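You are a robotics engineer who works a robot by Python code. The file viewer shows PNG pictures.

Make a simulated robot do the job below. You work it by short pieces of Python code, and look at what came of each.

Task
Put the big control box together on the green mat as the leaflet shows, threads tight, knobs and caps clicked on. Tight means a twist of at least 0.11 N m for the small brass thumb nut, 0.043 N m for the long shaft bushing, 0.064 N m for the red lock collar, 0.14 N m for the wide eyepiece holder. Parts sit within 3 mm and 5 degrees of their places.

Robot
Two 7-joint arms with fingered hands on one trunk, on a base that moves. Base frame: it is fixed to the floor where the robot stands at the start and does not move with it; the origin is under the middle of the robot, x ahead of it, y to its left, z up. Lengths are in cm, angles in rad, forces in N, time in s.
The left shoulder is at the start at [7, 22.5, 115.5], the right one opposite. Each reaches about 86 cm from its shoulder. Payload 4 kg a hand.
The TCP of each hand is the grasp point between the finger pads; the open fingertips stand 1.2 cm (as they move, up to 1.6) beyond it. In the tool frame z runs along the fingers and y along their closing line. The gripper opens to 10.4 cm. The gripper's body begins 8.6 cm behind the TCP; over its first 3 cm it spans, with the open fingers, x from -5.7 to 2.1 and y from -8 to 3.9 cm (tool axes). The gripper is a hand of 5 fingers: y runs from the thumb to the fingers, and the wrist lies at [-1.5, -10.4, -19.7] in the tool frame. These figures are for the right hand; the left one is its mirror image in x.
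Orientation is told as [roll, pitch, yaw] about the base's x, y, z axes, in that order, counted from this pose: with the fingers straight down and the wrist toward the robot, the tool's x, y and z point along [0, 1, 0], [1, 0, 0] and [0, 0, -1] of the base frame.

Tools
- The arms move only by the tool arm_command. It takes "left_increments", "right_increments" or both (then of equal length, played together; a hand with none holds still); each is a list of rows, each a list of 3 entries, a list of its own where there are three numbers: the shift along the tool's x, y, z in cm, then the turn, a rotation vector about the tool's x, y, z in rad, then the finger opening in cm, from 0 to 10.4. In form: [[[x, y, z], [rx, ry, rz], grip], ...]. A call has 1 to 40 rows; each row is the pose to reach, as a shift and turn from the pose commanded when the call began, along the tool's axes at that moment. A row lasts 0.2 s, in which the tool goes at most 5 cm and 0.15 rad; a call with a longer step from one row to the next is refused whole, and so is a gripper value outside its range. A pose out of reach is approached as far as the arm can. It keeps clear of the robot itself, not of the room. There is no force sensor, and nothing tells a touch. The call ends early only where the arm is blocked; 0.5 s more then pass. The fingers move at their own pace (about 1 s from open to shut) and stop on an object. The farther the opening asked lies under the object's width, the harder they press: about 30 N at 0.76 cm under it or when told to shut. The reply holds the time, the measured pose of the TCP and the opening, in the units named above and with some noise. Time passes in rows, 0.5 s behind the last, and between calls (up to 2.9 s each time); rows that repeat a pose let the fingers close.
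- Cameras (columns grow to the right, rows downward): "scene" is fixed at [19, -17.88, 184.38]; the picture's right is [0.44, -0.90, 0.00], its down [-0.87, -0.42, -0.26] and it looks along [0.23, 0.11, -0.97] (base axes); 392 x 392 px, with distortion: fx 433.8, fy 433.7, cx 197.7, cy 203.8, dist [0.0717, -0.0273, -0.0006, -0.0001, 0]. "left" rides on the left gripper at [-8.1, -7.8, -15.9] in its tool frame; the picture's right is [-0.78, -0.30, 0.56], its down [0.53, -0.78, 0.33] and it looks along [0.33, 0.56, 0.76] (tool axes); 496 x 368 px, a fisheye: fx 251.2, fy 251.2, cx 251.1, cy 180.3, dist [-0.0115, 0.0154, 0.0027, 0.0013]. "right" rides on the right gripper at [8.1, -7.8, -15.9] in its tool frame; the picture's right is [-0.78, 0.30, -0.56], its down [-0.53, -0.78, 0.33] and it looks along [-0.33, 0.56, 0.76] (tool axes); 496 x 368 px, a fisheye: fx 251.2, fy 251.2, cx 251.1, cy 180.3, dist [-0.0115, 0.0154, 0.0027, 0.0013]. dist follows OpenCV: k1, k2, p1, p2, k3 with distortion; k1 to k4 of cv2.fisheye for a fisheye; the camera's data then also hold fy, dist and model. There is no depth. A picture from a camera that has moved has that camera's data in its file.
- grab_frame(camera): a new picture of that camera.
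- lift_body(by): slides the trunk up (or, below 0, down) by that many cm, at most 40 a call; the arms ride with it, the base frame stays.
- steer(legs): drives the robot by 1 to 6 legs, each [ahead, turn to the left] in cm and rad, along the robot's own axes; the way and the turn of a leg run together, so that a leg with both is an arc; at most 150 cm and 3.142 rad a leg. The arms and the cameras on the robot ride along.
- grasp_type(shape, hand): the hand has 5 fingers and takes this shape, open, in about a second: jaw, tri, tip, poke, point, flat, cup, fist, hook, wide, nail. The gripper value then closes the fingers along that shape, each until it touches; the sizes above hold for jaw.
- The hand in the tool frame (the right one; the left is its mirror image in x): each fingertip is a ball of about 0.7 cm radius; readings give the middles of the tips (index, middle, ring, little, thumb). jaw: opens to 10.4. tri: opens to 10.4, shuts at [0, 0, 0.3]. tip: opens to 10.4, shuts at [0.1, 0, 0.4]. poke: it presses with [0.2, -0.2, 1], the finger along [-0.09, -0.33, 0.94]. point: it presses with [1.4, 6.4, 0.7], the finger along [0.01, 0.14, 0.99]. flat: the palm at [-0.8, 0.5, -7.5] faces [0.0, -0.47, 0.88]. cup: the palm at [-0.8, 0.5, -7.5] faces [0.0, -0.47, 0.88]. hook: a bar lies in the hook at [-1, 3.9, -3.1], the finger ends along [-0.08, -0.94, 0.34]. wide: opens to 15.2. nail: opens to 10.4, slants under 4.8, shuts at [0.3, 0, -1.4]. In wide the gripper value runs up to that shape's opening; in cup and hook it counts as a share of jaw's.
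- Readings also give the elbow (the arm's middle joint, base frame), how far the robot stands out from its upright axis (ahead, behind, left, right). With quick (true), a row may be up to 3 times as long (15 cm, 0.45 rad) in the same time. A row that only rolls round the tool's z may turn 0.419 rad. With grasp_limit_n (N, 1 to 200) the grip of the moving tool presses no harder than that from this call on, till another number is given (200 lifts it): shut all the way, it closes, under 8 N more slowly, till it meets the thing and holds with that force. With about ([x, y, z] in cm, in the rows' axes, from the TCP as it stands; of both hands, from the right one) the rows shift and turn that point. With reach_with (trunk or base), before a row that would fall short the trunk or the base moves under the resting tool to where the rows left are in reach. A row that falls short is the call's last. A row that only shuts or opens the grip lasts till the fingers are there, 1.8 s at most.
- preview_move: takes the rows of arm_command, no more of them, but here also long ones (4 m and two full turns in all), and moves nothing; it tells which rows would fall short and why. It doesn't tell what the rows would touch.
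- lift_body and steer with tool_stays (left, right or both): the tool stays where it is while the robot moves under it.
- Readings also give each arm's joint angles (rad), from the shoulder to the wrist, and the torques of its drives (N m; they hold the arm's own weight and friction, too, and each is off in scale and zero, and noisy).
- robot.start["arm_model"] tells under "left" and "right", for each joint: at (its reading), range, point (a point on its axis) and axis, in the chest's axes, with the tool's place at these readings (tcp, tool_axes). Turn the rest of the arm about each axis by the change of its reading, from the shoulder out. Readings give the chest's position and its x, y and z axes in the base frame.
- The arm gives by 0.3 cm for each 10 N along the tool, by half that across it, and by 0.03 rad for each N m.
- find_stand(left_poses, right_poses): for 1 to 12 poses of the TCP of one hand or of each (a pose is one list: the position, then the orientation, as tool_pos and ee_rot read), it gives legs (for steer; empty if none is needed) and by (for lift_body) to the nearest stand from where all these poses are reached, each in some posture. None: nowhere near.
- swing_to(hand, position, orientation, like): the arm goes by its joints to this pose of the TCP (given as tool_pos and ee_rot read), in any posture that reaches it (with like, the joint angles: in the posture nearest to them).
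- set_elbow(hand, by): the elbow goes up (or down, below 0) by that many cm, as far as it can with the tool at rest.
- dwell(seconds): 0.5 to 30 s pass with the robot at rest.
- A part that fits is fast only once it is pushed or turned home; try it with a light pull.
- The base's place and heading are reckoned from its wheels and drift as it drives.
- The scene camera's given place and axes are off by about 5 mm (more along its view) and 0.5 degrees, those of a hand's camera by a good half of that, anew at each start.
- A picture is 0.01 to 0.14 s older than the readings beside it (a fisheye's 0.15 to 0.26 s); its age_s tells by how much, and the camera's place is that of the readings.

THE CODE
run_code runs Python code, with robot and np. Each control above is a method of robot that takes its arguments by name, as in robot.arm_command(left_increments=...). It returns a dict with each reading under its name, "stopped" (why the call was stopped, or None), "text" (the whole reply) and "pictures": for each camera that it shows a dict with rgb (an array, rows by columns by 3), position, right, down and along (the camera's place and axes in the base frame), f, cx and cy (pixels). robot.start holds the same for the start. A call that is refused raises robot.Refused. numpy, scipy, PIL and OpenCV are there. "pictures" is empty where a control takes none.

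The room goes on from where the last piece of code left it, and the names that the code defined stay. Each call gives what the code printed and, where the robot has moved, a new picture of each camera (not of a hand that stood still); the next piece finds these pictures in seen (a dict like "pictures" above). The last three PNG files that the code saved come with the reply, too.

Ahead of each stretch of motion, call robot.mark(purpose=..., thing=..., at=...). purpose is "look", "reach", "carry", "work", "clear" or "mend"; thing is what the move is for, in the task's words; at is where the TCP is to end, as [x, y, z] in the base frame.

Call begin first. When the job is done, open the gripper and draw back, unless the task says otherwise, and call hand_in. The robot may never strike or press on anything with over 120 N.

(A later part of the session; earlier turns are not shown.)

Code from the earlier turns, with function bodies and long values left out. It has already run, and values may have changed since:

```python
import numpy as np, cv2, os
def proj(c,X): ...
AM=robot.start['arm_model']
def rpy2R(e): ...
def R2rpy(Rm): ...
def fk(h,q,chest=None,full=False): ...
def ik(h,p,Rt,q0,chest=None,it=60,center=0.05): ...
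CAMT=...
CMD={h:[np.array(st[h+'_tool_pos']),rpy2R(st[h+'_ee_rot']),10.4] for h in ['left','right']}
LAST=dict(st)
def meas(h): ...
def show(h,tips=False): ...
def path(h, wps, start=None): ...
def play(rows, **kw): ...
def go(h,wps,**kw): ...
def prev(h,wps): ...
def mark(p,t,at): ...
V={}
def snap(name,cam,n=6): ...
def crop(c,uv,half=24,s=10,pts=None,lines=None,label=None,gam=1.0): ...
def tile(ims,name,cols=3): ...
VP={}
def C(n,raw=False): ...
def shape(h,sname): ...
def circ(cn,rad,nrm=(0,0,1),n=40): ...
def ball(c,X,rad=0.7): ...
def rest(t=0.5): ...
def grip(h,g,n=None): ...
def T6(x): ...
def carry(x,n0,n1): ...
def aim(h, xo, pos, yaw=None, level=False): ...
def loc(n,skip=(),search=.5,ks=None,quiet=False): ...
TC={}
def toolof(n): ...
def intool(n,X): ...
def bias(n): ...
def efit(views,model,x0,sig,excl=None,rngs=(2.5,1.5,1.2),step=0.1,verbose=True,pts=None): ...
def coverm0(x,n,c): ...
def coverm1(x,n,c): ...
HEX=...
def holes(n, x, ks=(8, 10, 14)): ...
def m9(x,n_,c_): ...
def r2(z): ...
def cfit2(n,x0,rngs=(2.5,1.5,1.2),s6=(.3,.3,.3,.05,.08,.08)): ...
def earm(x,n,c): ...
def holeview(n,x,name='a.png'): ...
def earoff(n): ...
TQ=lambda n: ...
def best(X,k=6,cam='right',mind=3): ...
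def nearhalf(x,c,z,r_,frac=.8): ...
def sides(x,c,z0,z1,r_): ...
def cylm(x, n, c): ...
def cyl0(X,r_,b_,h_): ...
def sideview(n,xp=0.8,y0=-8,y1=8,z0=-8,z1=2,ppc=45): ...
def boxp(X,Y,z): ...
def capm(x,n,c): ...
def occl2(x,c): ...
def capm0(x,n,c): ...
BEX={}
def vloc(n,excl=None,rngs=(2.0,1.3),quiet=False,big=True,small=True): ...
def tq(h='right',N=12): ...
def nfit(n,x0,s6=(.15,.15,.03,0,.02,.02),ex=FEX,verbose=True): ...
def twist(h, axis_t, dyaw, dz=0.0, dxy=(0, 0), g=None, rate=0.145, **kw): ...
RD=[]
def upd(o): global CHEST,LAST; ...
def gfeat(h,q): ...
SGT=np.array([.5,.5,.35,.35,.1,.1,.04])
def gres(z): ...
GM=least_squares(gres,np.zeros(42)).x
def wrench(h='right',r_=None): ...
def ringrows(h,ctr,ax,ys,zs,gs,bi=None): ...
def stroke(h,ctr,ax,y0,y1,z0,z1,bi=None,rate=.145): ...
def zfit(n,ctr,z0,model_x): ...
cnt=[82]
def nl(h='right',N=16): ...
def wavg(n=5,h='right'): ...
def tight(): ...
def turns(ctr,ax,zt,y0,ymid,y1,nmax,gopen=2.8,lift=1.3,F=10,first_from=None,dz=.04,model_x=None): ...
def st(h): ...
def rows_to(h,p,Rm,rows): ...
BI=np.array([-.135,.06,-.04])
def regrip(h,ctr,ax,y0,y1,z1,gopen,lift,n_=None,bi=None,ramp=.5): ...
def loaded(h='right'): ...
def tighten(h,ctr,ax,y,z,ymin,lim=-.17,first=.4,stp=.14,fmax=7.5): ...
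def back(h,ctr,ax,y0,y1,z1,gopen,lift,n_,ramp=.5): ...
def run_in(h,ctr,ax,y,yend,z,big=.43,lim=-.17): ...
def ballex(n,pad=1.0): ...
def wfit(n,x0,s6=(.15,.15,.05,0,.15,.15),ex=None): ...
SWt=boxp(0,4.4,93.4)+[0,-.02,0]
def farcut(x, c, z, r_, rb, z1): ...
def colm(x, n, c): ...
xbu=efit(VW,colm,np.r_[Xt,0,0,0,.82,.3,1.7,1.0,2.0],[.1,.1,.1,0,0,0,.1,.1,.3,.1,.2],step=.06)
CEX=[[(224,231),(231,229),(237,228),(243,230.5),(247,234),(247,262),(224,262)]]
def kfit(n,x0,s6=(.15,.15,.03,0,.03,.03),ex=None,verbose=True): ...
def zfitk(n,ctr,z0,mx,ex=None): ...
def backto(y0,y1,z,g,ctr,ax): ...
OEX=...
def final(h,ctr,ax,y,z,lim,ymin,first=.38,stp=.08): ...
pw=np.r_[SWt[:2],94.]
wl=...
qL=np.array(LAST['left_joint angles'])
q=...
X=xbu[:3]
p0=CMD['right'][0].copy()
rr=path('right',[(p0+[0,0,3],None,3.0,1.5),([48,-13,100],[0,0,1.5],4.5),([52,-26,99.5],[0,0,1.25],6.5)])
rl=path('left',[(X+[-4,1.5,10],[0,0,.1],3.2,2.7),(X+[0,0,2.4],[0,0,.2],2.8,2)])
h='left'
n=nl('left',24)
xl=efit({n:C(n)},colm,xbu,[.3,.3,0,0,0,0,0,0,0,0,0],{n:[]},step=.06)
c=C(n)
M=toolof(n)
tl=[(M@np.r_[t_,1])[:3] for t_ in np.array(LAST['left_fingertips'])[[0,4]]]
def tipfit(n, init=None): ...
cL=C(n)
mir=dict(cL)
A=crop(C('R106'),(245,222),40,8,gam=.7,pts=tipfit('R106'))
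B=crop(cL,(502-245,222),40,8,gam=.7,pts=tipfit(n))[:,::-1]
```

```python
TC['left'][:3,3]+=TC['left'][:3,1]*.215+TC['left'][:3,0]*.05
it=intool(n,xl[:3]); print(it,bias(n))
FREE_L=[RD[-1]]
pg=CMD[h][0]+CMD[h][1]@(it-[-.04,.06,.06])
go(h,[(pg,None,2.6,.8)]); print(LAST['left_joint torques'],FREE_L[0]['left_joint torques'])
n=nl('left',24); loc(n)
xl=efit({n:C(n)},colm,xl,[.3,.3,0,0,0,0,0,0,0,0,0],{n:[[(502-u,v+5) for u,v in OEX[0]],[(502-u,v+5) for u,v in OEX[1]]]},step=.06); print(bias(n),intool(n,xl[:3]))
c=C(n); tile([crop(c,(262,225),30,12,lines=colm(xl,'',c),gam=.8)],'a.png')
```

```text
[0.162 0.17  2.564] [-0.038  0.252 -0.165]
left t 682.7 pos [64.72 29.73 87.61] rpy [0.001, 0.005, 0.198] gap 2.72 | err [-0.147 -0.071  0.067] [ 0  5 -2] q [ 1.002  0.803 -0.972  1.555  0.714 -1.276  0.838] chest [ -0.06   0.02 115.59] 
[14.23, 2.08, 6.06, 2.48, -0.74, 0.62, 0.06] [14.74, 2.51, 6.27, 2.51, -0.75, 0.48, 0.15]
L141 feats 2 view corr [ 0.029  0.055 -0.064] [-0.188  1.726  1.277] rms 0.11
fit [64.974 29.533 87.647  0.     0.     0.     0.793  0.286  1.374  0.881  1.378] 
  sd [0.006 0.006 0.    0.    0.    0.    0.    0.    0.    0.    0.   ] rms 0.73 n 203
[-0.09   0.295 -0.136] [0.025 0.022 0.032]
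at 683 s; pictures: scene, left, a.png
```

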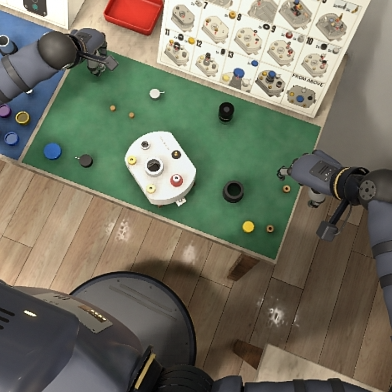

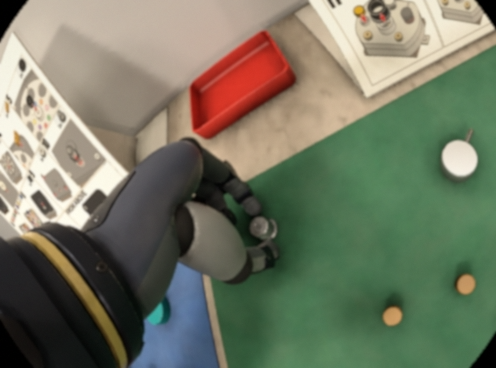

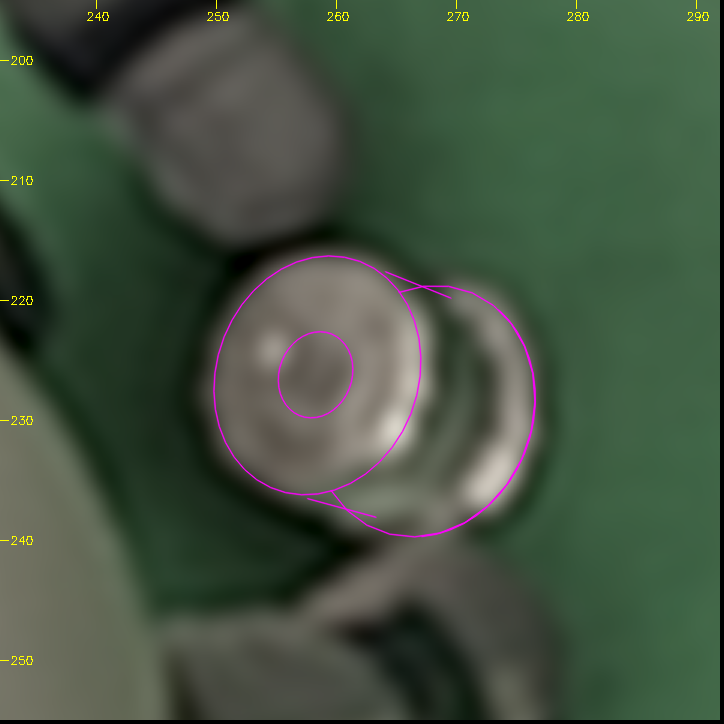

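```python
FREE_L.append(RD[-1])
grip(h,0,8)
na=nl('left',24); loc(na)
mark('carry','long shaft bushing',SWt+[0,0,.5])
go(h,[(pg+[0,0,1],None,None,.6),(pg+[-1.5,-2.5,6],None,None,2)]); FREE_L.append(RD[-1])
nb=nl('left',24); loc(nb); FREE_L.append(RD[-1]); show(h,True)
CEXL=[[(502-u,v+5) for u,v in CEX[0]]]
xa=kfit(na,np.r_[xl[:3],.2,0,0,xbu[6:]],s6=(.2,.2,.02,0,.02,.02),ex=CEXL)
xb=kfit(nb,carry(xa,na,nb),s6=(.15,.15,.02,0,.05,.05),ex=CEXL)
tile([crop(C(k),(262,226),26,12,lines=colm(x,'',C(k)),gam=.7) for k,x in ((na,xa),(nb,carry(xa,na,nb)))],'a.png')
```

```text
left t 684.7 pos [64.73 29.73 87.6 ] rpy [0.001, 0.005, 0.198] gap 1.54 | err [-0.137 -0.071  0.057] [ 0  5 -2] q [ 1.002  0.803 -0.972  1.553  0.714 -1.276  0.838] chest [ -0.06   0.01 115.59] 
   tips [[-0.09, 1.29, 0.31], [0.99, -0.39, -5.19], [2.51, -0.81, -6.02], [3.59, -0.82, -6.64], [-0.02, -1.32, 0.22]]
L142 feats 2 view corr [ 0.03   0.057 -0.064] [-0.301  1.77   1.29 ] rms 0.11
left t 686.7 pos [63.3  27.19 93.83] rpy [0.001, 0.005, 0.198] gap 1.48 | err [-0.067 -0.111  0.287] [ 0  5 -2] q [ 1.107  0.803 -0.967  1.667  0.766 -1.442  0.887] chest [  0.03  -0.   115.41] 
L143 feats 5 view corr [ 0.074  0.001 -0.088] [ 0.68   4.779 -1.018] rms 0.16
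left t 687.2 pos [63.33 27.21 93.81] rpy [0.001, 0.005, 0.198] gap 1.48 | err [-0.037 -0.091  0.267] [ 0  5 -2] q [ 1.107  0.801 -0.967  1.665  0.766 -1.442  0.885] chest [  0.05  -0.   115.41] 
   tips [[-0.08, 1.4, 0.35], [0.82, -0.11, -5.82], [2.52, -0.37, -6.66], [3.66, -0.6, -7.13], [-0.02, -1.32, 0.22]]
L142 [65.031 29.548 87.661  0.2   -0.017 -0.006] tool [0.025 0.086 0.016]
L143 [63.586 27.064 93.671  0.2   -0.044  0.028] tool [0.031 0.103 0.011]
at 687 s; pictures: scene, left, a.png
```

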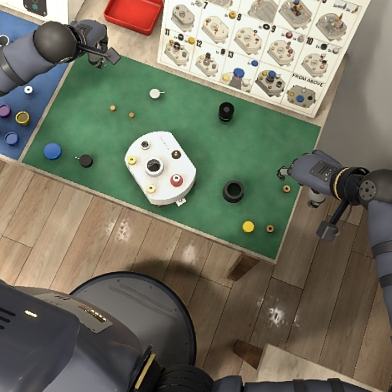

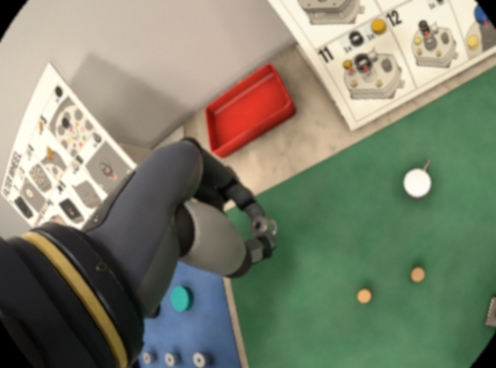

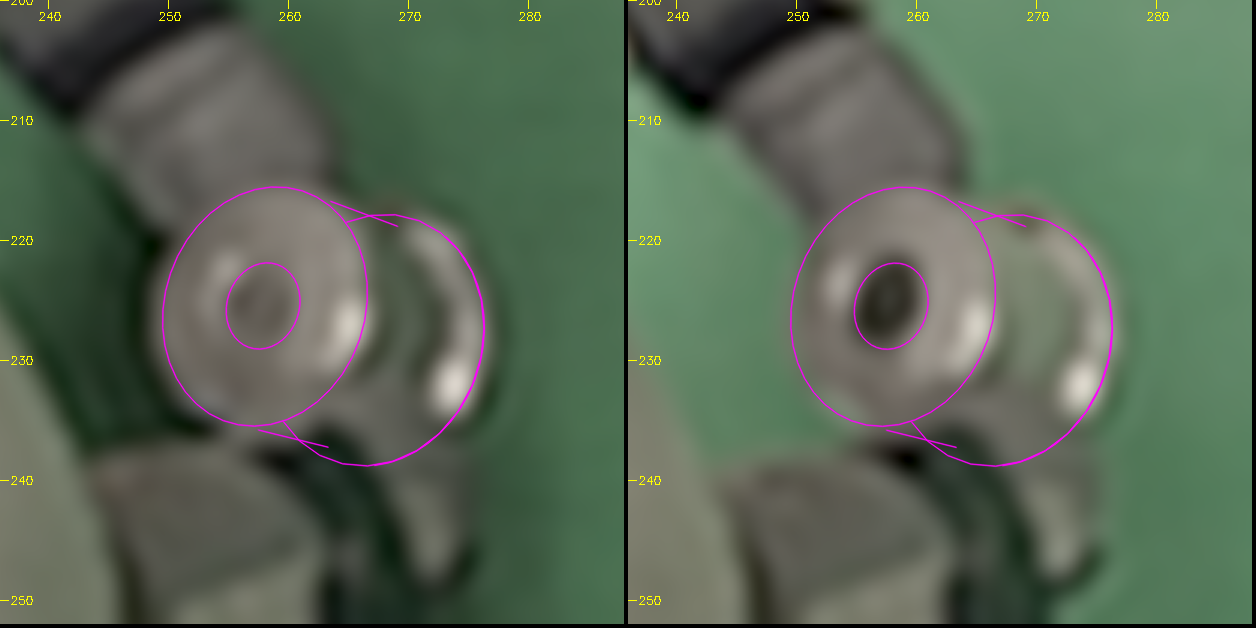

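```python
xk=carry(np.r_[xa[:4],0,0,xa[6:]],na,nb); nk=nb
pt,Rt=aim(h,xk,SWt+[0,0,1.42+.9],.4)
go(h,[([57,14,98],[0,0,.3],None,3),(pt+[1.2,2,1.6],Rt,None,3),(pt,Rt,None,1.0)]); FREE_L.append(RD[-1])
n=nl('left',24); FREE_L.append(RD[-1]); loc(n); vloc(n)
x_=kfit(n,carry(xk,nk,n),s6=(.15,.15,.02,0,.02,.02),ex=CEXL); print(T6(x_)([0,0,-1.42])-SWt,T6(carry(xk,nk,n))([0,0,-1.42])-SWt,bias(n))
def rsnap():
    k='R'+str(cnt[0])+'r'; snap(k,'right',24); VP[k]=VP['R141'].copy(); return k
k=rsnap(); c=C(n); c2=C(k); L_=[(circ(SWt,.28),1),(circ(np.r_[SWt[:2],92.25],1.08),1)]
tile([crop(c,(268,228),28,11,lines=colm(x_,'',c)+L_,gam=.7),crop(c2,proj(c2,SWt+[0,0,.8]),22,14,lines=colm(x_,'',c2)+L_,gam=.8)],'a.png')
```

```text
left t 690.4 pos [50.14  1.03 95.77] rpy [-0.001, 0.005, 0.403] gap 1.17 | err [-0.122 -0.155  0.172] [-3  4  3] q [ 1.449  0.267 -1.452  1.883  0.869 -1.923  1.859] chest [  0.    -0.06 115.82] 
L144 feats 11 view corr [ 0.072 -0.027 -0.071] [2.16  3.097 0.832] rms 0.16
L144 vloc 291 11 [ 0.114 -0.008 -0.157] [ 1.432  2.225 -0.248] rms 0.25
L144 [50.343  0.947 95.813  0.405 -0.038 -0.013] tool [0.021 0.01  0.025]
[-0.131 -0.079  0.994] [-0.097 -0.006  1.001] [-0.079  0.261 -0.24 ]
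at 691 s; pictures: scene, left, a.png
```

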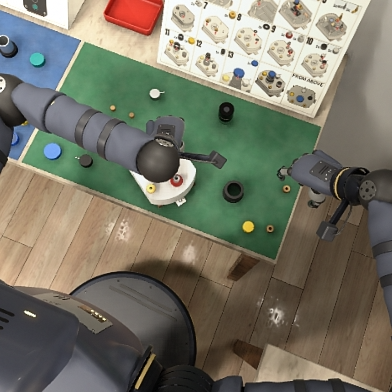

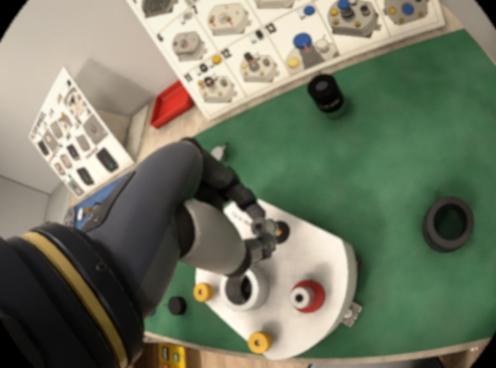

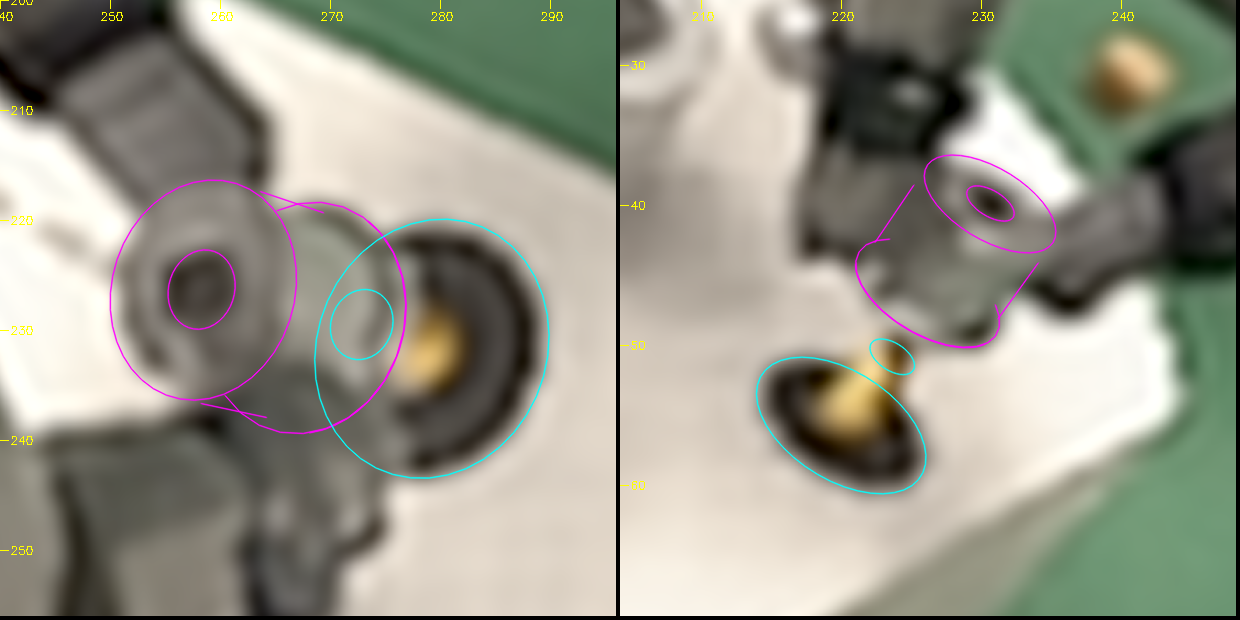

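```python
FREE_L+= [RD[0],RD[len(RD)//2],RD[len(RD)//3]]
def fitL():
    global ZL,SL
    G_=np.array([gfeat('right',np.array(r_['left_joint angles']))@GM[:28] for r_ in FREE_L]); Y_=np.array([r_['left_joint torques'] for r_ in FREE_L])
    ZL=np.zeros(7); SL=np.zeros(7)
    for j in range(7):
        A=np.vstack([np.c_[G_[:,j],np.ones(len(G_))]/SGT[j],[[1/.06,0],[0,1/(1.5*SGT[j])]]]); SL[j],ZL[j]=np.linalg.lstsq(A,np.r_[(Y_[:,j]-G_[:,j])/SGT[j],0,0],rcond=None)[0]
    return np.round(Y_-G_*(1+SL)-ZL,2)
def wrench(h='right',r_=None):
    r_=r_ or LAST; q=np.array(r_[h+'_joint angles']); Z,S_=(GM[35:42],GM[28:35]) if h=='right' else (ZL,SL)
    d=(np.array(r_[h+'_joint torques'])-Z)/(1+S_)-gfeat('right',q)@GM[:28]
    p,Rt,pts,axs=fk(h,q,None,True); p=p+Rt@[0,0,.3]
    J=np.c_[np.cross(axs,(p-pts)/100),axs]
    W=np.vstack([J/SGT[:,None],np.diag([1/20]*3+[1/.08,1/.08,1/.5])]); return np.linalg.lstsq(W,np.r_[d/SGT,np.zeros(6)],rcond=None)[0]
def st(h):
    p,Rm=meas(h); t_=np.array(LAST[h+'_fingertips']); w=wrench(h)
    print('t %.1f yaw %.2f'%(LAST['time_s'],R2rpy(CMD[h][1])[2]),'cmd',np.round(CMD[h][0],2),'err',np.round(p-CMD[h][0],2),'Ftool',np.round(Rm.T@w[:3],1),'Mz %.3f'%w[5],'tq7',LAST[h+'_joint torques'][6],'gap',LAST[h+'_finger_gap'],'tips',t_[[0,4] if LAST[h+'_shape'] in('tip','nail') else [0,1,4]].ravel())
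p0=CMD[h][0].copy()
go(h,[(p0+[.12,.05,-.45],None,None,.3),(p0+[.12,.05,-.8],None,None,.2)]); FREE_L.append(RD[-1])
n0=n; n=nl('left',24); FREE_L.append(RD[-1]); print(fitL(),SL,ZL); loc(n); vloc(n); st(h)
xp=carry(x_,n0,n); xp[4:6]*=.5
x_=kfit(n,xp,s6=(.15,.15,.02,0,.015,.015),ex=CEXL); print(T6(x_)([0,0,-1.42])-SWt,T6(xp)([0,0,-1.42])-SWt,bias(n))
k=rsnap(); c=C(n); c2=C(k)
tile([crop(c,(268,228),28,11,lines=colm(x_,'',c)+L_,gam=.7),crop(c2,proj(c2,SWt+[0,0,.3]),15,20,lines=colm(x_,'',c2)+L_,gam=.8)],'a.png')
```

```text
left t 692.1 pos [50.32  1.06 94.9 ] rpy [-0.001, 0.005, 0.403] gap 1.18 | err [-0.062 -0.175  0.102] [-3  4  3] q [ 1.553  0.274 -1.567  1.88   0.96  -1.829  1.927] chest [  0.    -0.04 115.15] 
[[ 0.17 -0.05  0.12 -0.02 -0.09 -0.01  0.04]
 [-0.21 -0.18 -0.3   0.13  0.09  0.02 -0.01]
 [ 0.48  0.18  0.04 -0.24  0.09 -0.12 -0.05]
 [-0.08 -0.32 -0.19  0.07 -0.04  0.07  0.05]
 [-0.1   0.47 -0.08 -0.24 -0.02 -0.01  0.01]
 [-0.15 -0.52  0.02  0.04 -0.09 -0.04  0.03]
 [-0.44  0.02  0.11  0.25  0.02  0.09 -0.02]
 [ 0.03 -0.52  0.04 -0.12  0.    0.01  0.04]
 [-0.15 -0.22 -0.08  0.32  0.06  0.09  0.01]
 [-0.01  0.02  0.27 -0.27 -0.06 -0.05 -0.01]
 [ 0.    0.74 -0.22  0.08 -0.02 -0.05 -0.02]] [-0.048 -0.071 -0.056 -0.015  0.029  0.049  0.   ] [-1.014 -0.893 -0.6    0.009 -0.138 -0.014  0.11 ]
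L145 feats 11 view corr [ 0.045  0.008 -0.076] [0.83  1.131 0.496] rms 0.18
L145 vloc 293 11 [ 0.026  0.061 -0.191] [0.508 1.012 0.912] rms 0.24
t 692.6 yaw 0.40 cmd [50.38  1.24 94.8 ] err [-0.05 -0.17  0.08] Ftool [0.4 0.5 0.4] Mz -0.031 tq7 0.09 gap 1.18 tips [-0.14  1.24  0.4  -0.13 -1.41  0.29]
L145 [50.505  0.856 95.054  0.405 -0.063 -0.004] tool [-0.069 -0.012  0.011]
[ 0.035 -0.209  0.236] [-0.002 -0.058  0.22 ] [-0.108  0.311 -0.267]
at 693 s; pictures: scene, left, a.png
```

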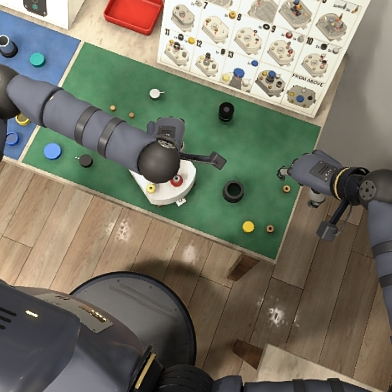

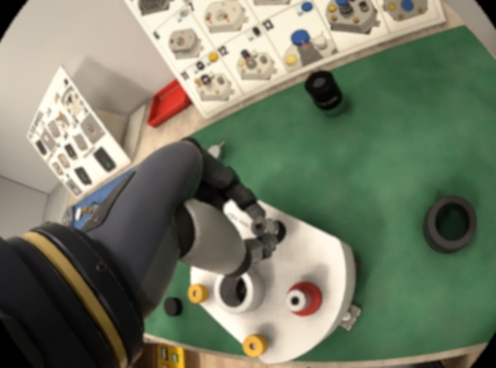

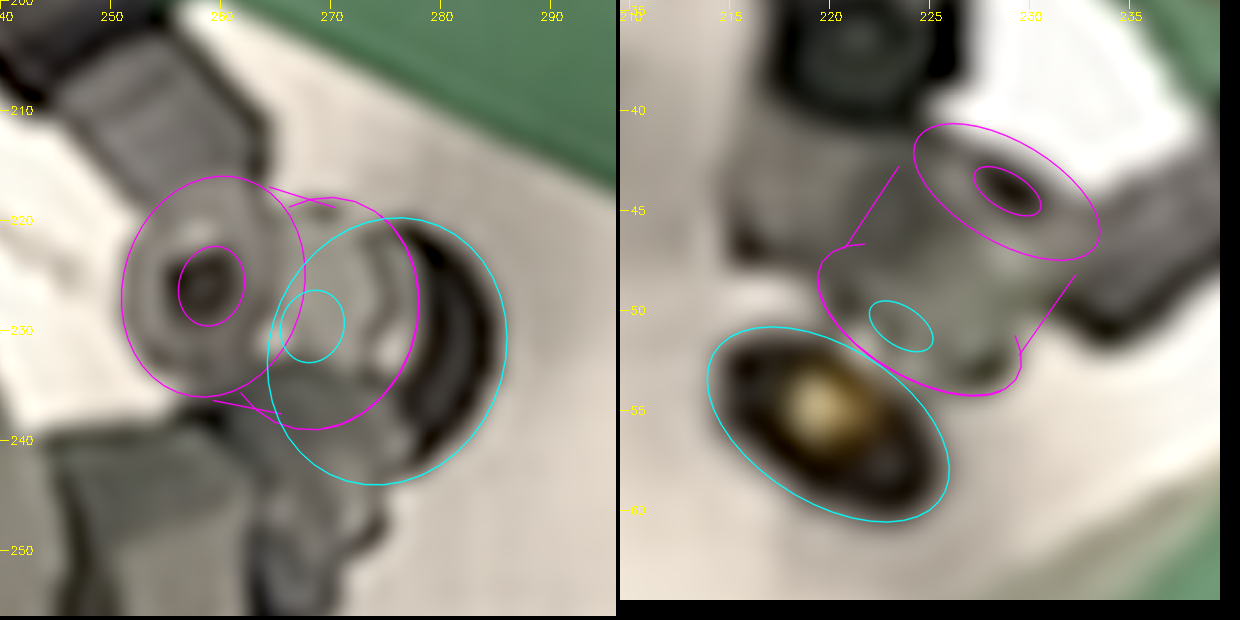

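```python
p0=CMD[h][0].copy(); x_=xp
go(h,[(p0+[0,.07,-.12],None,None,.2),(p0+[0,.07,-.62],None,None,.13)]); st(h)
n0=n; n=nl('left',24); loc(n,quiet=True); vloc(n); st(h)
xp=carry(x_,n0,n); print(T6(xp)([0,0,-1.42])-SWt,bias(n))
k=rsnap(); c=C(n); c2=C(k)
tile([crop(c,(268,228),28,11,lines=colm(xp,'',c)+L_,gam=.7),crop(c2,proj(c2,SWt+[0,0,.3]),15,20,lines=colm(xp,'',c2)+L_,gam=.8)],'a.png')
```

```text
left t 694.0 pos [50.35  1.14 94.33] rpy [-0.001, 0.005, 0.403] gap 1.18 | err [-0.032 -0.165  0.152] [-3  4  3] q [ 1.583  0.274 -1.632  1.88   0.979 -1.777  1.962] chest [  0.06  -0.05 115.62] 
t 694.0 yaw 0.40 cmd [50.38  1.31 94.18] err [-0.03 -0.17  0.15] Ftool [ 0.2  0.5 -0.3] Mz 0.020 tq7 0.11 gap 1.18 tips [-0.14  1.24  0.4  -0.13 -1.41  0.29]
L146 vloc 283 11 [ 0.053 -0.08  -0.17 ] [0.779 0.739 0.53 ] rms 0.22
t 694.5 yaw 0.40 cmd [50.38  1.31 94.18] err [-0.03 -0.17  0.15] Ftool [0.3 0.5 0.3] Mz -0.039 tq7 0.07 gap 1.18 tips [-0.14  1.24  0.4  -0.13 -1.41  0.29]
[ 0.004  0.009 -0.43 ] [-0.112  0.315 -0.237]
at 694 s; pictures: scene, left, a.png
```

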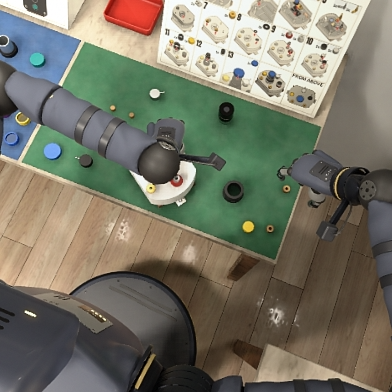

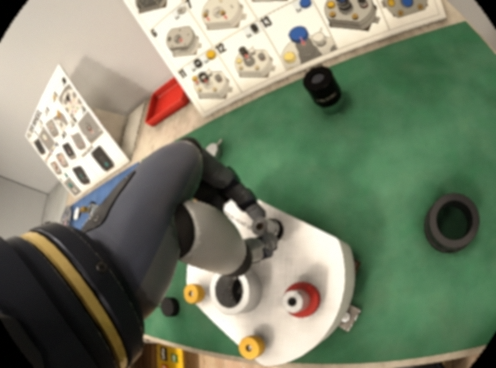

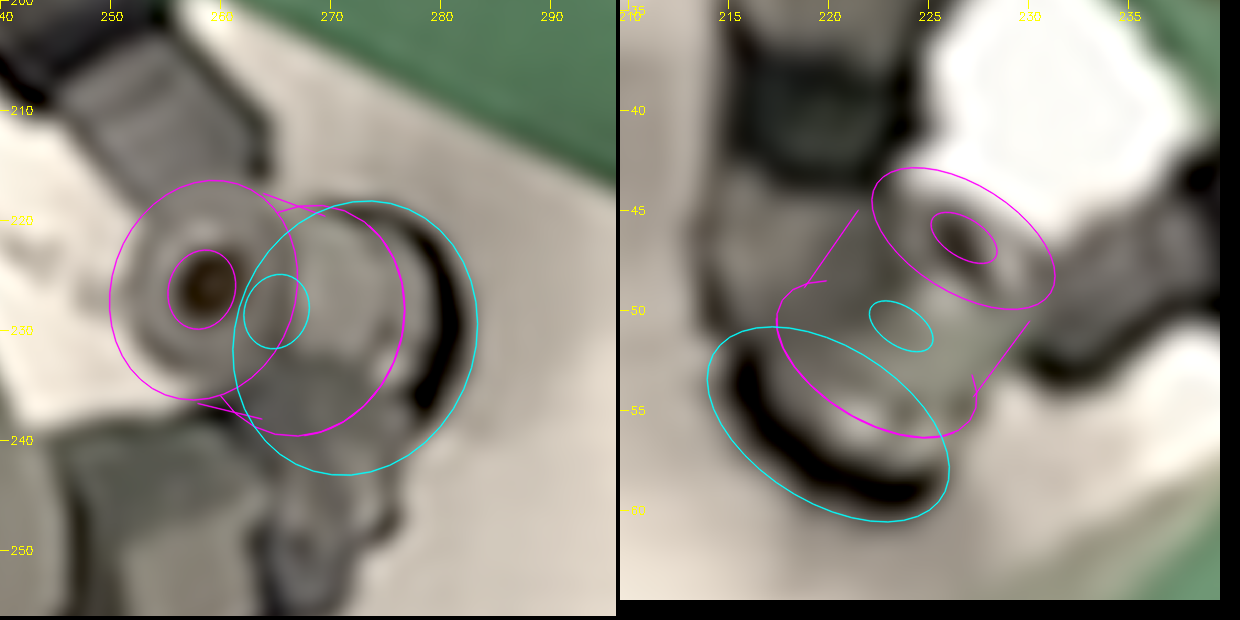

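```python
FREE_L.append(RD[-1]); fitL()
for k in range(5):
    play({h:[(CMD[h][0]-[0,0,.16],CMD[h][1],0.)]}); st(h)
    if wrench(h)[2]<-1.7: break
n0=n; n=nl('left',24); loc(n,quiet=True); vloc(n); st(h)
xp=carry(xp,n0,n); print(xp[:3],T6(xp)([0,0,-1.42])-SWt,bias(n),intool(n,xp[:3]))
prev(h,[(None,[0,0,-1],None),(None,[0,0,-2.5],None),(None,[0,0,-3.8],None)])
k=rsnap(); c=C(n); c2=C(k)
tile([crop(c,(268,228),28,11,lines=colm(xp,'',c)+L_,gam=.7),crop(c2,proj(c2,SWt+[0,0,.3]),15,20,lines=colm(xp,'',c2)+L_,gam=.8)],'a.png')
```

```text
t 694.8 yaw 0.40 cmd [50.38  1.31 94.02] err [-0.09 -0.19  0.11] Ftool [0.3 0.1 0.5] Mz -0.014 tq7 0.08 gap 1.18 tips [-0.14  1.24  0.4  -0.13 -1.41  0.29]
t 695.2 yaw 0.40 cmd [50.38  1.31 93.86] err [ 0.04 -0.19  0.39] Ftool [-0.8  0.6  4.2] Mz 0.001 tq7 0.1 gap 1.21 tips [-0.14  1.24  0.4  -0.13 -1.41  0.29]
L147 vloc 279 11 [ 0.001 -0.04  -0.125] [ 0.065  1.056 -0.208] rms 0.24
t 695.7 yaw 0.40 cmd [50.38  1.31 93.86] err [ 0.03 -0.19  0.4 ] Ftool [-0.3  0.1  3.1] Mz 0.006 tq7 0.1 gap 1.21 tips [-0.14  1.24  0.4  -0.13 -1.41  0.29]
[50.513  0.976 94.262] [ 0.023 -0.028 -0.557] [-0.13   0.352 -0.43 ] [0.021 0.01  0.025]
preview left every row is in reach
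at 696 s; pictures: scene, a.png
```

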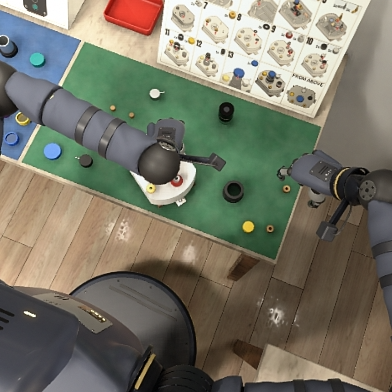

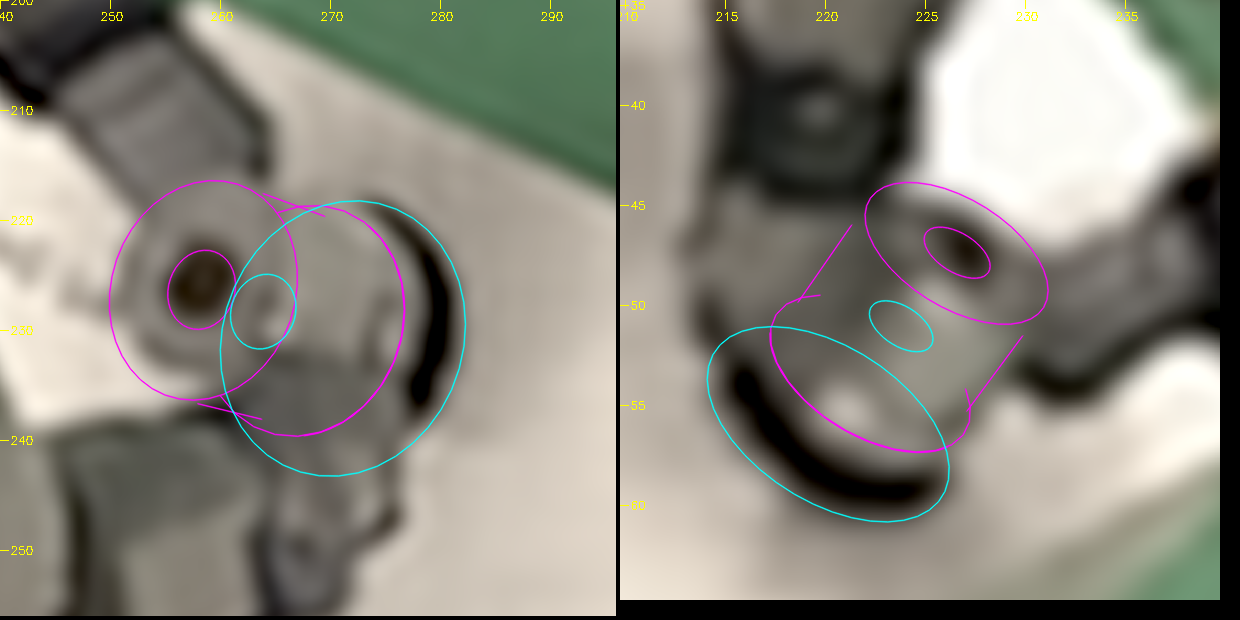

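```python
mark('work','long shaft bushing',CMD[h][0])
DL=np.array([.12,.06,0]); axl=np.array([.02,.03,.3])-DL
BL_=CMD[h][0]-ringrows(h,SWt,axl,[.4],[0],[0],np.zeros(3))[0][0]; BL_[2]=-.24; print(BL_)
BIR=BI.copy(); BI=BL_.copy()
obsL=[]
def lobs(n):
    y=R2rpy(V[n]['cmd']['left'][1])[2]; w=wrench('left',V[n]['read']); print('   bias',np.round(bias(n),2),'F',np.round(w[:3],1),'axis in tool',np.round(intool(n,np.r_[SWt[:2],94.2]),2))
y=.4
for yn,z in ((-1.0,94.1),(-2.4,94.08),(-3.8,94.05)):
    stroke(h,SWt,axl,y,yn,z+.02,z); y=yn
    n=nl('left',16); loc(n,quiet=True); vloc(n,quiet=True); lobs(n)
    if np.linalg.norm(wrench(h)[:2])>4.5: break
c=C(n); tile([crop(c,(262,228),28,11,lines=L_,gam=.7)],'a.png')
```

```text
[-0.117  0.217 -0.24 ]
t 698.2 yaw -1.00 cmd [50.49  1.23 93.86] err [-0.1  -0.16  0.25] Ftool [-0.3  0.6  3.4] Mz -0.129 tq7 0.0 gap 1.4 tips [-0.17  1.17  0.31 -0.13 -1.41  0.29]
   bias [ 0.01  0.18 -0.33] F [ 0.4 -0.3 -3.7] axis in tool [-0.01  0.07 -0.01]
t 701.3 yaw -2.40 cmd [50.44  1.11 93.84] err [-0.1  -0.21  0.22] Ftool [ 0.3 -0.4  2.4] Mz 0.000 tq7 0.06 gap 1.41 tips [-0.17  1.17  0.31 -0.01 -1.38  0.26]
L149 no feats
   bias [ 0.05  0.27 -0.27] F [-0.1 -0.1 -2.4] axis in tool [-0.03 -0.19 -0.09]
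t 704.1 yaw 2.48 cmd [50.31  1.14 93.81] err [-0.05 -0.08  0.19] Ftool [ 0.3 -0.   3.1] Mz -0.048 tq7 0.04 gap 1.39 tips [-0.17  1.17  0.31 -0.01 -1.38  0.26]
   bias [-0.23  0.09 -0.17] F [-0.6  0.3 -3.7] axis in tool [ 0.07 -0.02 -0.22]
at 705 s; pictures: scene, left, a.png
```

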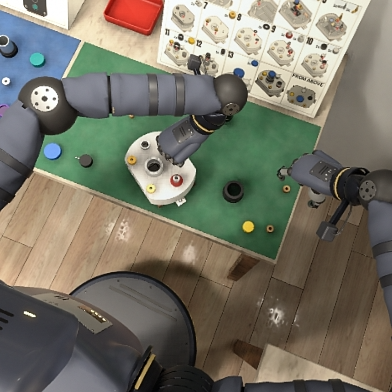

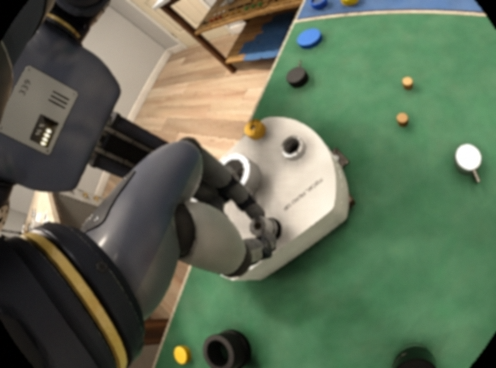

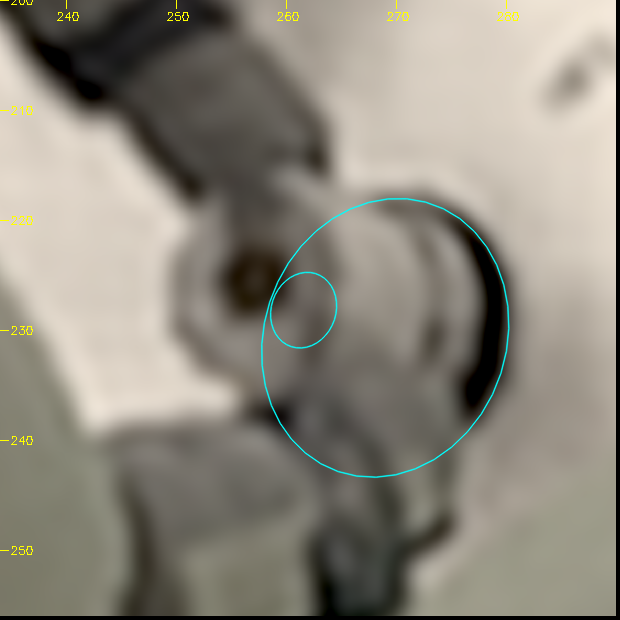

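```python
def loaded(h='right'):
    w=wrench(h); t_=np.array(LAST[h+'_fingertips']); return np.linalg.norm(w[:2])>4.5 or t_[4,0]-t_[0,0]<-.3
zt=94.16
for k in range(3):
    regrip(h,SWt,axl,-3.8,.4,zt,2.6,0.,8)
    if loaded(h): break
    stroke(h,SWt,axl,.4,-3.8,zt,zt-.15)
    if loaded(h): break
    zt-=.067
n=nl('left',16); loc(n,quiet=True); vloc(n,quiet=True); lobs(n); print(k,zt)
k=rsnap(); c=C(n); c2=C(k)
tile([crop(c,(262,228),28,11,lines=L_,gam=.7),crop(c2,proj(c2,SWt+[0,0,.3]),15,20,lines=L_,gam=.8)],'a.png')
```

```text
t 714.0 yaw 0.40 cmd [50.38  1.31 93.92] err [-0.08 -0.06 -0.01] Ftool [-0.  -0.2 -0.9] Mz -0.041 tq7 0.09 gap 1.45 tips [-0.11  1.25  0.3  -0.04 -1.4   0.36]
t 720.3 yaw 2.48 cmd [50.31  1.14 93.77] err [ 0.03 -0.17  0.11] Ftool [-0.8  0.3  0.7] Mz -0.004 tq7 0.17 gap 1.48 tips [-0.05  1.25  0.37 -0.06 -1.4   0.27]
t 729.5 yaw 0.40 cmd [50.38  1.31 93.85] err [-0.   -0.14  0.09] Ftool [ 0.2 -0.3 -0.3] Mz -0.027 tq7 0.08 gap 1.36 tips [-0.05  1.2   0.4   0.03 -1.39  0.24]
t 735.8 yaw 2.48 cmd [50.31  1.14 93.7 ] err [-0.11 -0.22  0.16] Ftool [-3.9 -1.2  0.5] Mz -0.101 tq7 0.16 gap 1.18 tips [-0.05  1.2   0.4  -0.12 -1.41  0.31]
t 745.2 yaw 0.40 cmd [50.38  1.31 93.79] err [ 0.06 -0.08  0.14] Ftool [ 0.  -0.2 -0.1] Mz -0.002 tq7 0.11 gap 1.23 tips [-0.16  1.1   0.33  0.01 -1.49  0.32]
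t 751.7 yaw 2.48 cmd [50.31  1.14 93.64] err [-0.1  -0.12  0.15] Ftool [-0.9 -0.1  0.1] Mz -0.004 tq7 0.15 gap 1.22 tips [-0.1   1.24  0.4  -0.03 -1.44  0.35]
   bias [-0.19  0.11 -0.18] F [ 0.4  0.9 -1.5] axis in tool [ 0.03 -0.04 -0.38]
2 93.95900000000002
at 752 s; pictures: scene, a.png
```

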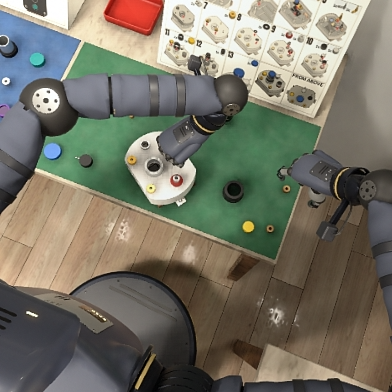

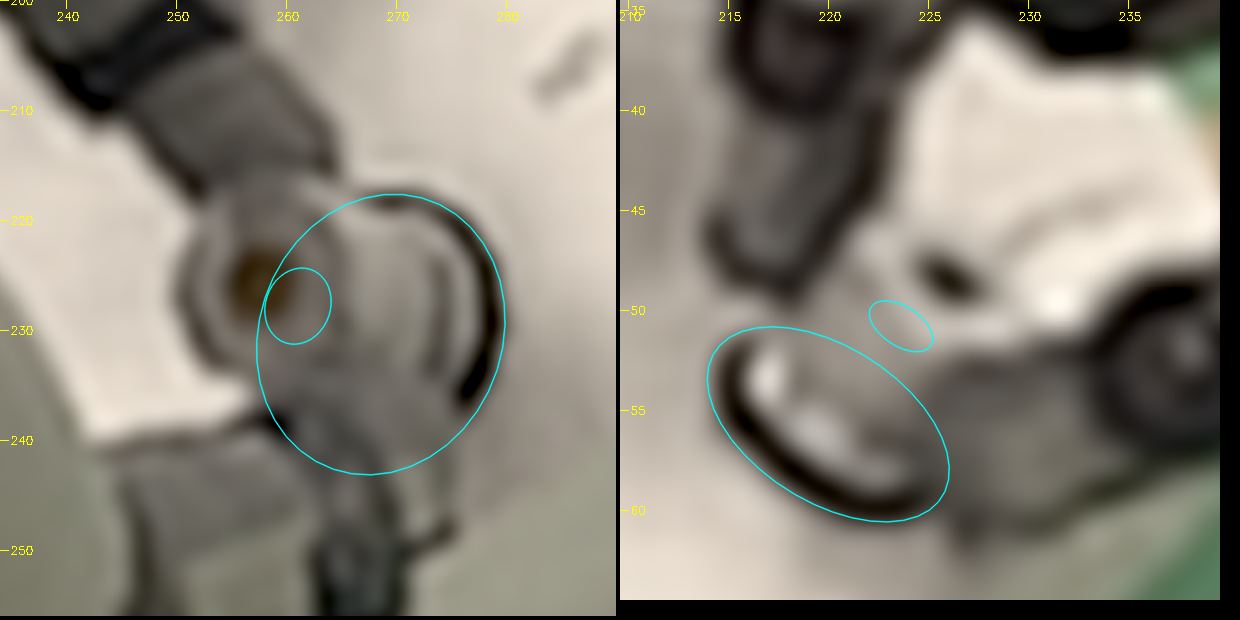

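```python
zt=93.95
regrip(h,SWt,axl,-3.8,.4,zt,2.6,0.,9)
y=.4; hit=False
while y>-3.7:
    stroke(h,SWt,axl,y,y-.7,zt-.03,zt-.06); y-=.7
    if loaded(h): hit=True; break
print(hit,y)
n=nl('left',16); loc(n,quiet=True); vloc(n,quiet=True); lobs(n)
k=rsnap(); c=C(n); c2=C(k)
tile([crop(c,(262,228),28,11,lines=L_,gam=.7),crop(c2,proj(c2,SWt+[0,0,.3]),15,20,lines=L_,gam=.8)],'a.png')
```

```text
t 761.1 yaw 0.40 cmd [50.38  1.31 93.71] err [-0.02 -0.13  0.1 ] Ftool [-0.1 -0.5 -0.5] Mz -0.074 tq7 0.05 gap 1.2 tips [-0.06  1.08  0.4   0.   -1.44  0.26]
t 762.5 yaw -0.30 cmd [50.45  1.29 93.65] err [-0.04 -0.11  0.2 ] Ftool [-0.6  0.   1.2] Mz 0.030 tq7 0.15 gap 0.86 tips [-0.12  1.26  0.44 -0.16 -1.51  0.28]
t 764.0 yaw -1.00 cmd [50.49  1.23 93.65] err [ 0.02 -0.11  0.14] Ftool [-0.4 -0.6  0.7] Mz 0.111 tq7 0.2 gap 0.98 tips [-0.09  1.24  0.48 -0.16 -1.51  0.28]
t 765.5 yaw -1.70 cmd [50.49  1.16 93.65] err [ 0.   -0.17  0.08] Ftool [-1.8 -2.5 -0.4] Mz -0.098 tq7 0.08 gap 1.18 tips [-0.09  1.24  0.48 -0.08 -1.34  0.32]
t 767.0 yaw -2.40 cmd [50.44  1.11 93.65] err [-0.02 -0.2   0.2 ] Ftool [-3.  -1.9  0.8] Mz -0.062 tq7 0.14 gap 0.92 tips [-0.11  1.19  0.5  -0.08 -1.34  0.32]
t 768.6 yaw -3.10 cmd [50.37  1.1  93.65] err [-0.1  -0.23  0.11] Ftool [-3.5 -2.1  0.4] Mz -0.052 tq7 0.19 gap 0.86 tips [-0.09  1.12  0.54 -0.08 -1.34  0.32]
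t 770.1 yaw 2.48 cmd [50.31  1.14 93.65] err [-0.15 -0.14  0.14] Ftool [-3.6  0.3  0.5] Mz -0.019 tq7 0.25 gap 0.82 tips [-0.09  1.11  0.38 -0.04 -1.45  0.32]
False -3.8
   bias [-0.14  0.19 -0.21] F [1.6 3.1 0.3] axis in tool [-0.07 -0.02 -0.34]
at 771 s; pictures: scene, left, a.png
```

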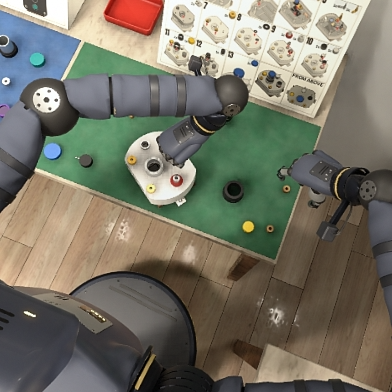

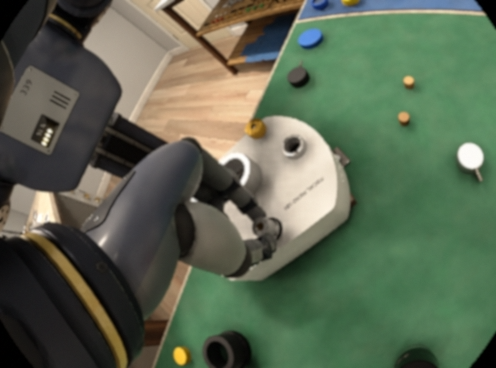

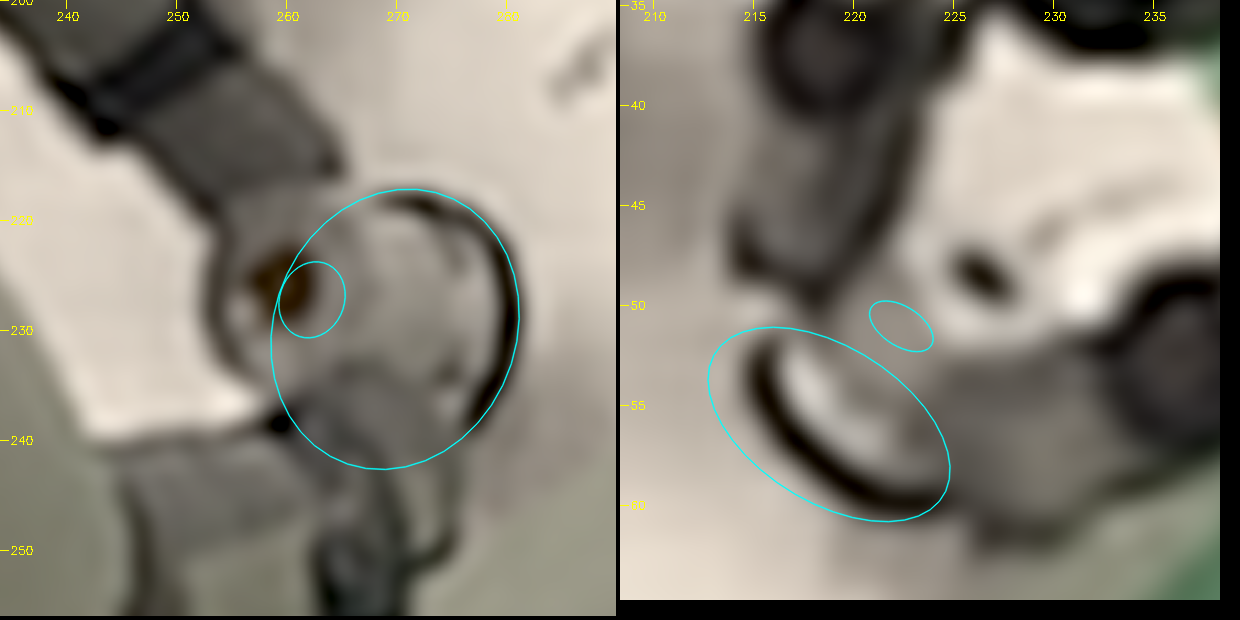

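```python
regrip(h,SWt,axl,-3.8,-2.2,93.95,2.6,0.,15)
FREE_L.append(RD[-2]); fitL()
y=-2.2; ms=[]
for s_ in [.25]+[.1]*9:
    stroke(h,SWt,axl,y,y-s_,93.95,93.95); y-=s_; w=wrench(h); ms.append(w[5]); t_=np.array(LAST[h+'_fingertips'])
    if (len(ms)>1 and np.mean(ms[-2:])<-.105) or abs(t_[4,0])>.65 or np.linalg.norm(w[:2])>6: break
play({h:[(CMD[h][0],CMD[h][1],2.6)]}); st(h); rest(); st(h)
```

```text
t 776.4 yaw -2.20 cmd [50.46  1.12 93.71] err [-0.12 -0.09  0.09] Ftool [ 0.4 -2.9 -1.2] Mz 0.035 tq7 0.09 gap 0.84 tips [-0.13  1.08  0.36  0.39 -1.39  0.21]
t 777.5 yaw -2.45 cmd [50.43  1.11 93.71] err [-0.04 -0.17  0.07] Ftool [-2.  -1.8 -0.1] Mz -0.037 tq7 0.14 gap 0.87 tips [-0.07  1.06  0.46 -0.22 -1.23  0.28]
t 778.0 yaw -2.55 cmd [50.42  1.1  93.71] err [-0.03 -0.16  0.08] Ftool [-1.6 -1.9  0.1] Mz -0.029 tq7 0.12 gap 0.88 tips [-0.17  1.17  0.54 -0.06 -1.26  0.32]
t 778.6 yaw -2.65 cmd [50.41  1.1  93.71] err [-0.04 -0.17  0.08] Ftool [-1.5 -0.7  0.3] Mz -0.016 tq7 0.16 gap 0.88 tips [-0.17  1.17  0.54 -0.22 -1.26  0.27]
t 779.4 yaw -2.75 cmd [50.4   1.1  93.71] err [-0.06 -0.15  0.11] Ftool [-3.2 -1.2 -0.6] Mz -0.060 tq7 0.19 gap 0.88 tips [-0.19  1.19  0.48 -0.16 -1.24  0.23]
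t 780.2 yaw -2.85 cmd [50.39  1.1  93.71] err [-0.08 -0.13  0.04] Ftool [-0.5 -0.7  1.3] Mz 0.008 tq7 0.1 gap 0.95 tips [-0.08  1.07  0.37 -0.37 -1.45  0.3 ]
t 780.8 yaw -2.95 cmd [50.38  1.1  93.71] err [-0.06 -0.14  0.04] Ftool [ 0.  -0.6  0.8] Mz -0.030 tq7 0.09 gap 0.95 tips [-0.07  1.16  0.4  -0.3  -1.43  0.24]
t 781.5 yaw -3.05 cmd [50.37  1.1  93.71] err [-0.05 -0.1   0.05] Ftool [ 0.2 -0.5  0.1] Mz -0.022 tq7 0.09 gap 0.9 tips [-0.07  1.16  0.4  -0.19 -1.44  0.28]
t 782.1 yaw 3.13 cmd [50.36  1.1  93.71] err [-0.05 -0.08  0.03] Ftool [ 0.4 -0.4 -0.1] Mz -0.076 tq7 0.04 gap 1.02 tips [-0.07  1.05  0.41 -0.19 -1.44  0.28]
t 782.7 yaw 3.03 cmd [50.35  1.11 93.71] err [ 0.02 -0.1  -0.01] Ftool [ 0.2 -0.2  0.8] Mz -0.004 tq7 0.12 gap 1.03 tips [-0.07  1.05  0.41 -0.07 -1.4   0.21]
t 783.4 yaw 2.93 cmd [50.34  1.11 93.71] err [ 0.01 -0.14 -0.01] Ftool [ 1. -0. -0.] Mz 0.079 tq7 0.15 gap 0.96 tips [-0.07  1.05  0.41  0.01 -1.4   0.24]
t 784.9 yaw 2.93 cmd [50.34  1.11 93.71] err [-0.   -0.08  0.15] Ftool [-0.2  0.4  0.1] Mz 0.025 tq7 0.14 gap 2.69 tips [-0.02  2.13  0.26  0.03 -2.11  0.29]
t 785.4 yaw 2.93 cmd [50.34  1.11 93.71] err [-0.   -0.07  0.15] Ftool [-0.5 -0.2  0.1] Mz -0.067 tq7 0.06 gap 2.68 tips [ 0.11  2.02  0.38  0.03 -2.11  0.29]
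at 785 s; pictures: scene, left
```

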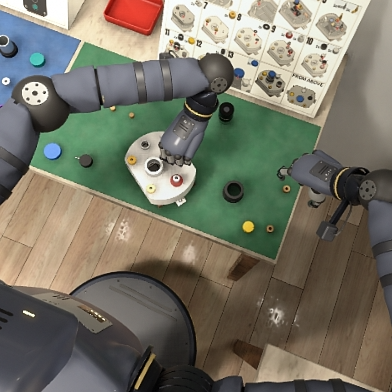

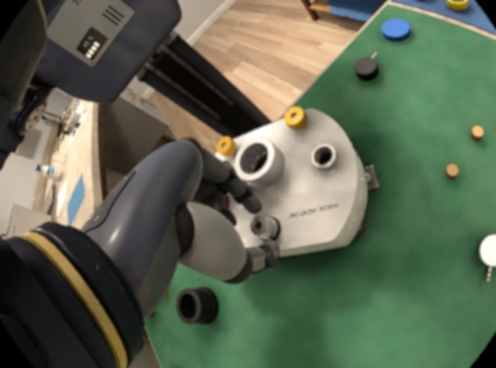

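```python
n1_=nl('left',24); loc(n1_,quiet=True); vloc(n1_); k=rsnap(); BEX['wW']=(SWt,1.1,92.1,94.3); loc(k); vloc(k)
backto(-3.35,.4,93.95,2.6,SWt,axl); FREE_L.append(RD[-1])
n2_=nl('left',24); loc(n2_,quiet=True); vloc(n2_); FREE_L.append(RD[-1]); fitL()
def borem(x,n,c): return [T6(x)(circ((0,0,0),x[7]))]
VW={k_:C(k_) for k_ in (n1_,n2_,k)}
xbs=efit(VW,borem,np.r_[SWt[:2],93.9,0,0,0,xbu[6:]],np.r_[.1,.1,.2,0,0,0,0,.05,0,0,0],step=.04,rngs=(2,1.3,1.1))
ims=[crop(C(k_),proj(C(k_),xbs[:3]-[0,0,.7]),22 if k_[0]=='L' else 12,10 if k_[0]=='L' else 18.3,lines=colm(xbs,'',C(k_))+L_[1:],gam=.8,label=k_) for k_ in VW]
tile(ims,'a.png')
```

```text
L153 no feats
L153 vloc 181 0 [ 0.095  0.038 -0.064] [-0.791  4.655 -0.542] rms 0.45
R153r feats 13 view corr [-0.016  0.007 -0.007] [-0.524 -0.058 -0.63 ] rms 0.13
R153r vloc 391 13 [ 0.002  0.013 -0.036] [-0.439 -0.683 -0.343] rms 0.36
L154 vloc 272 11 [ 0.078 -0.094 -0.121] [0.425 0.181 0.061] rms 0.25
fit [50.49   1.044 93.894  0.     0.     0.     0.793  0.297  1.374  0.881  1.378] 
  sd [0.007 0.007 0.009 0.    0.    0.    0.    0.005 0.    0.    0.   ] rms 0.45 n 142
at 792 s; pictures: scene, left, a.png
```

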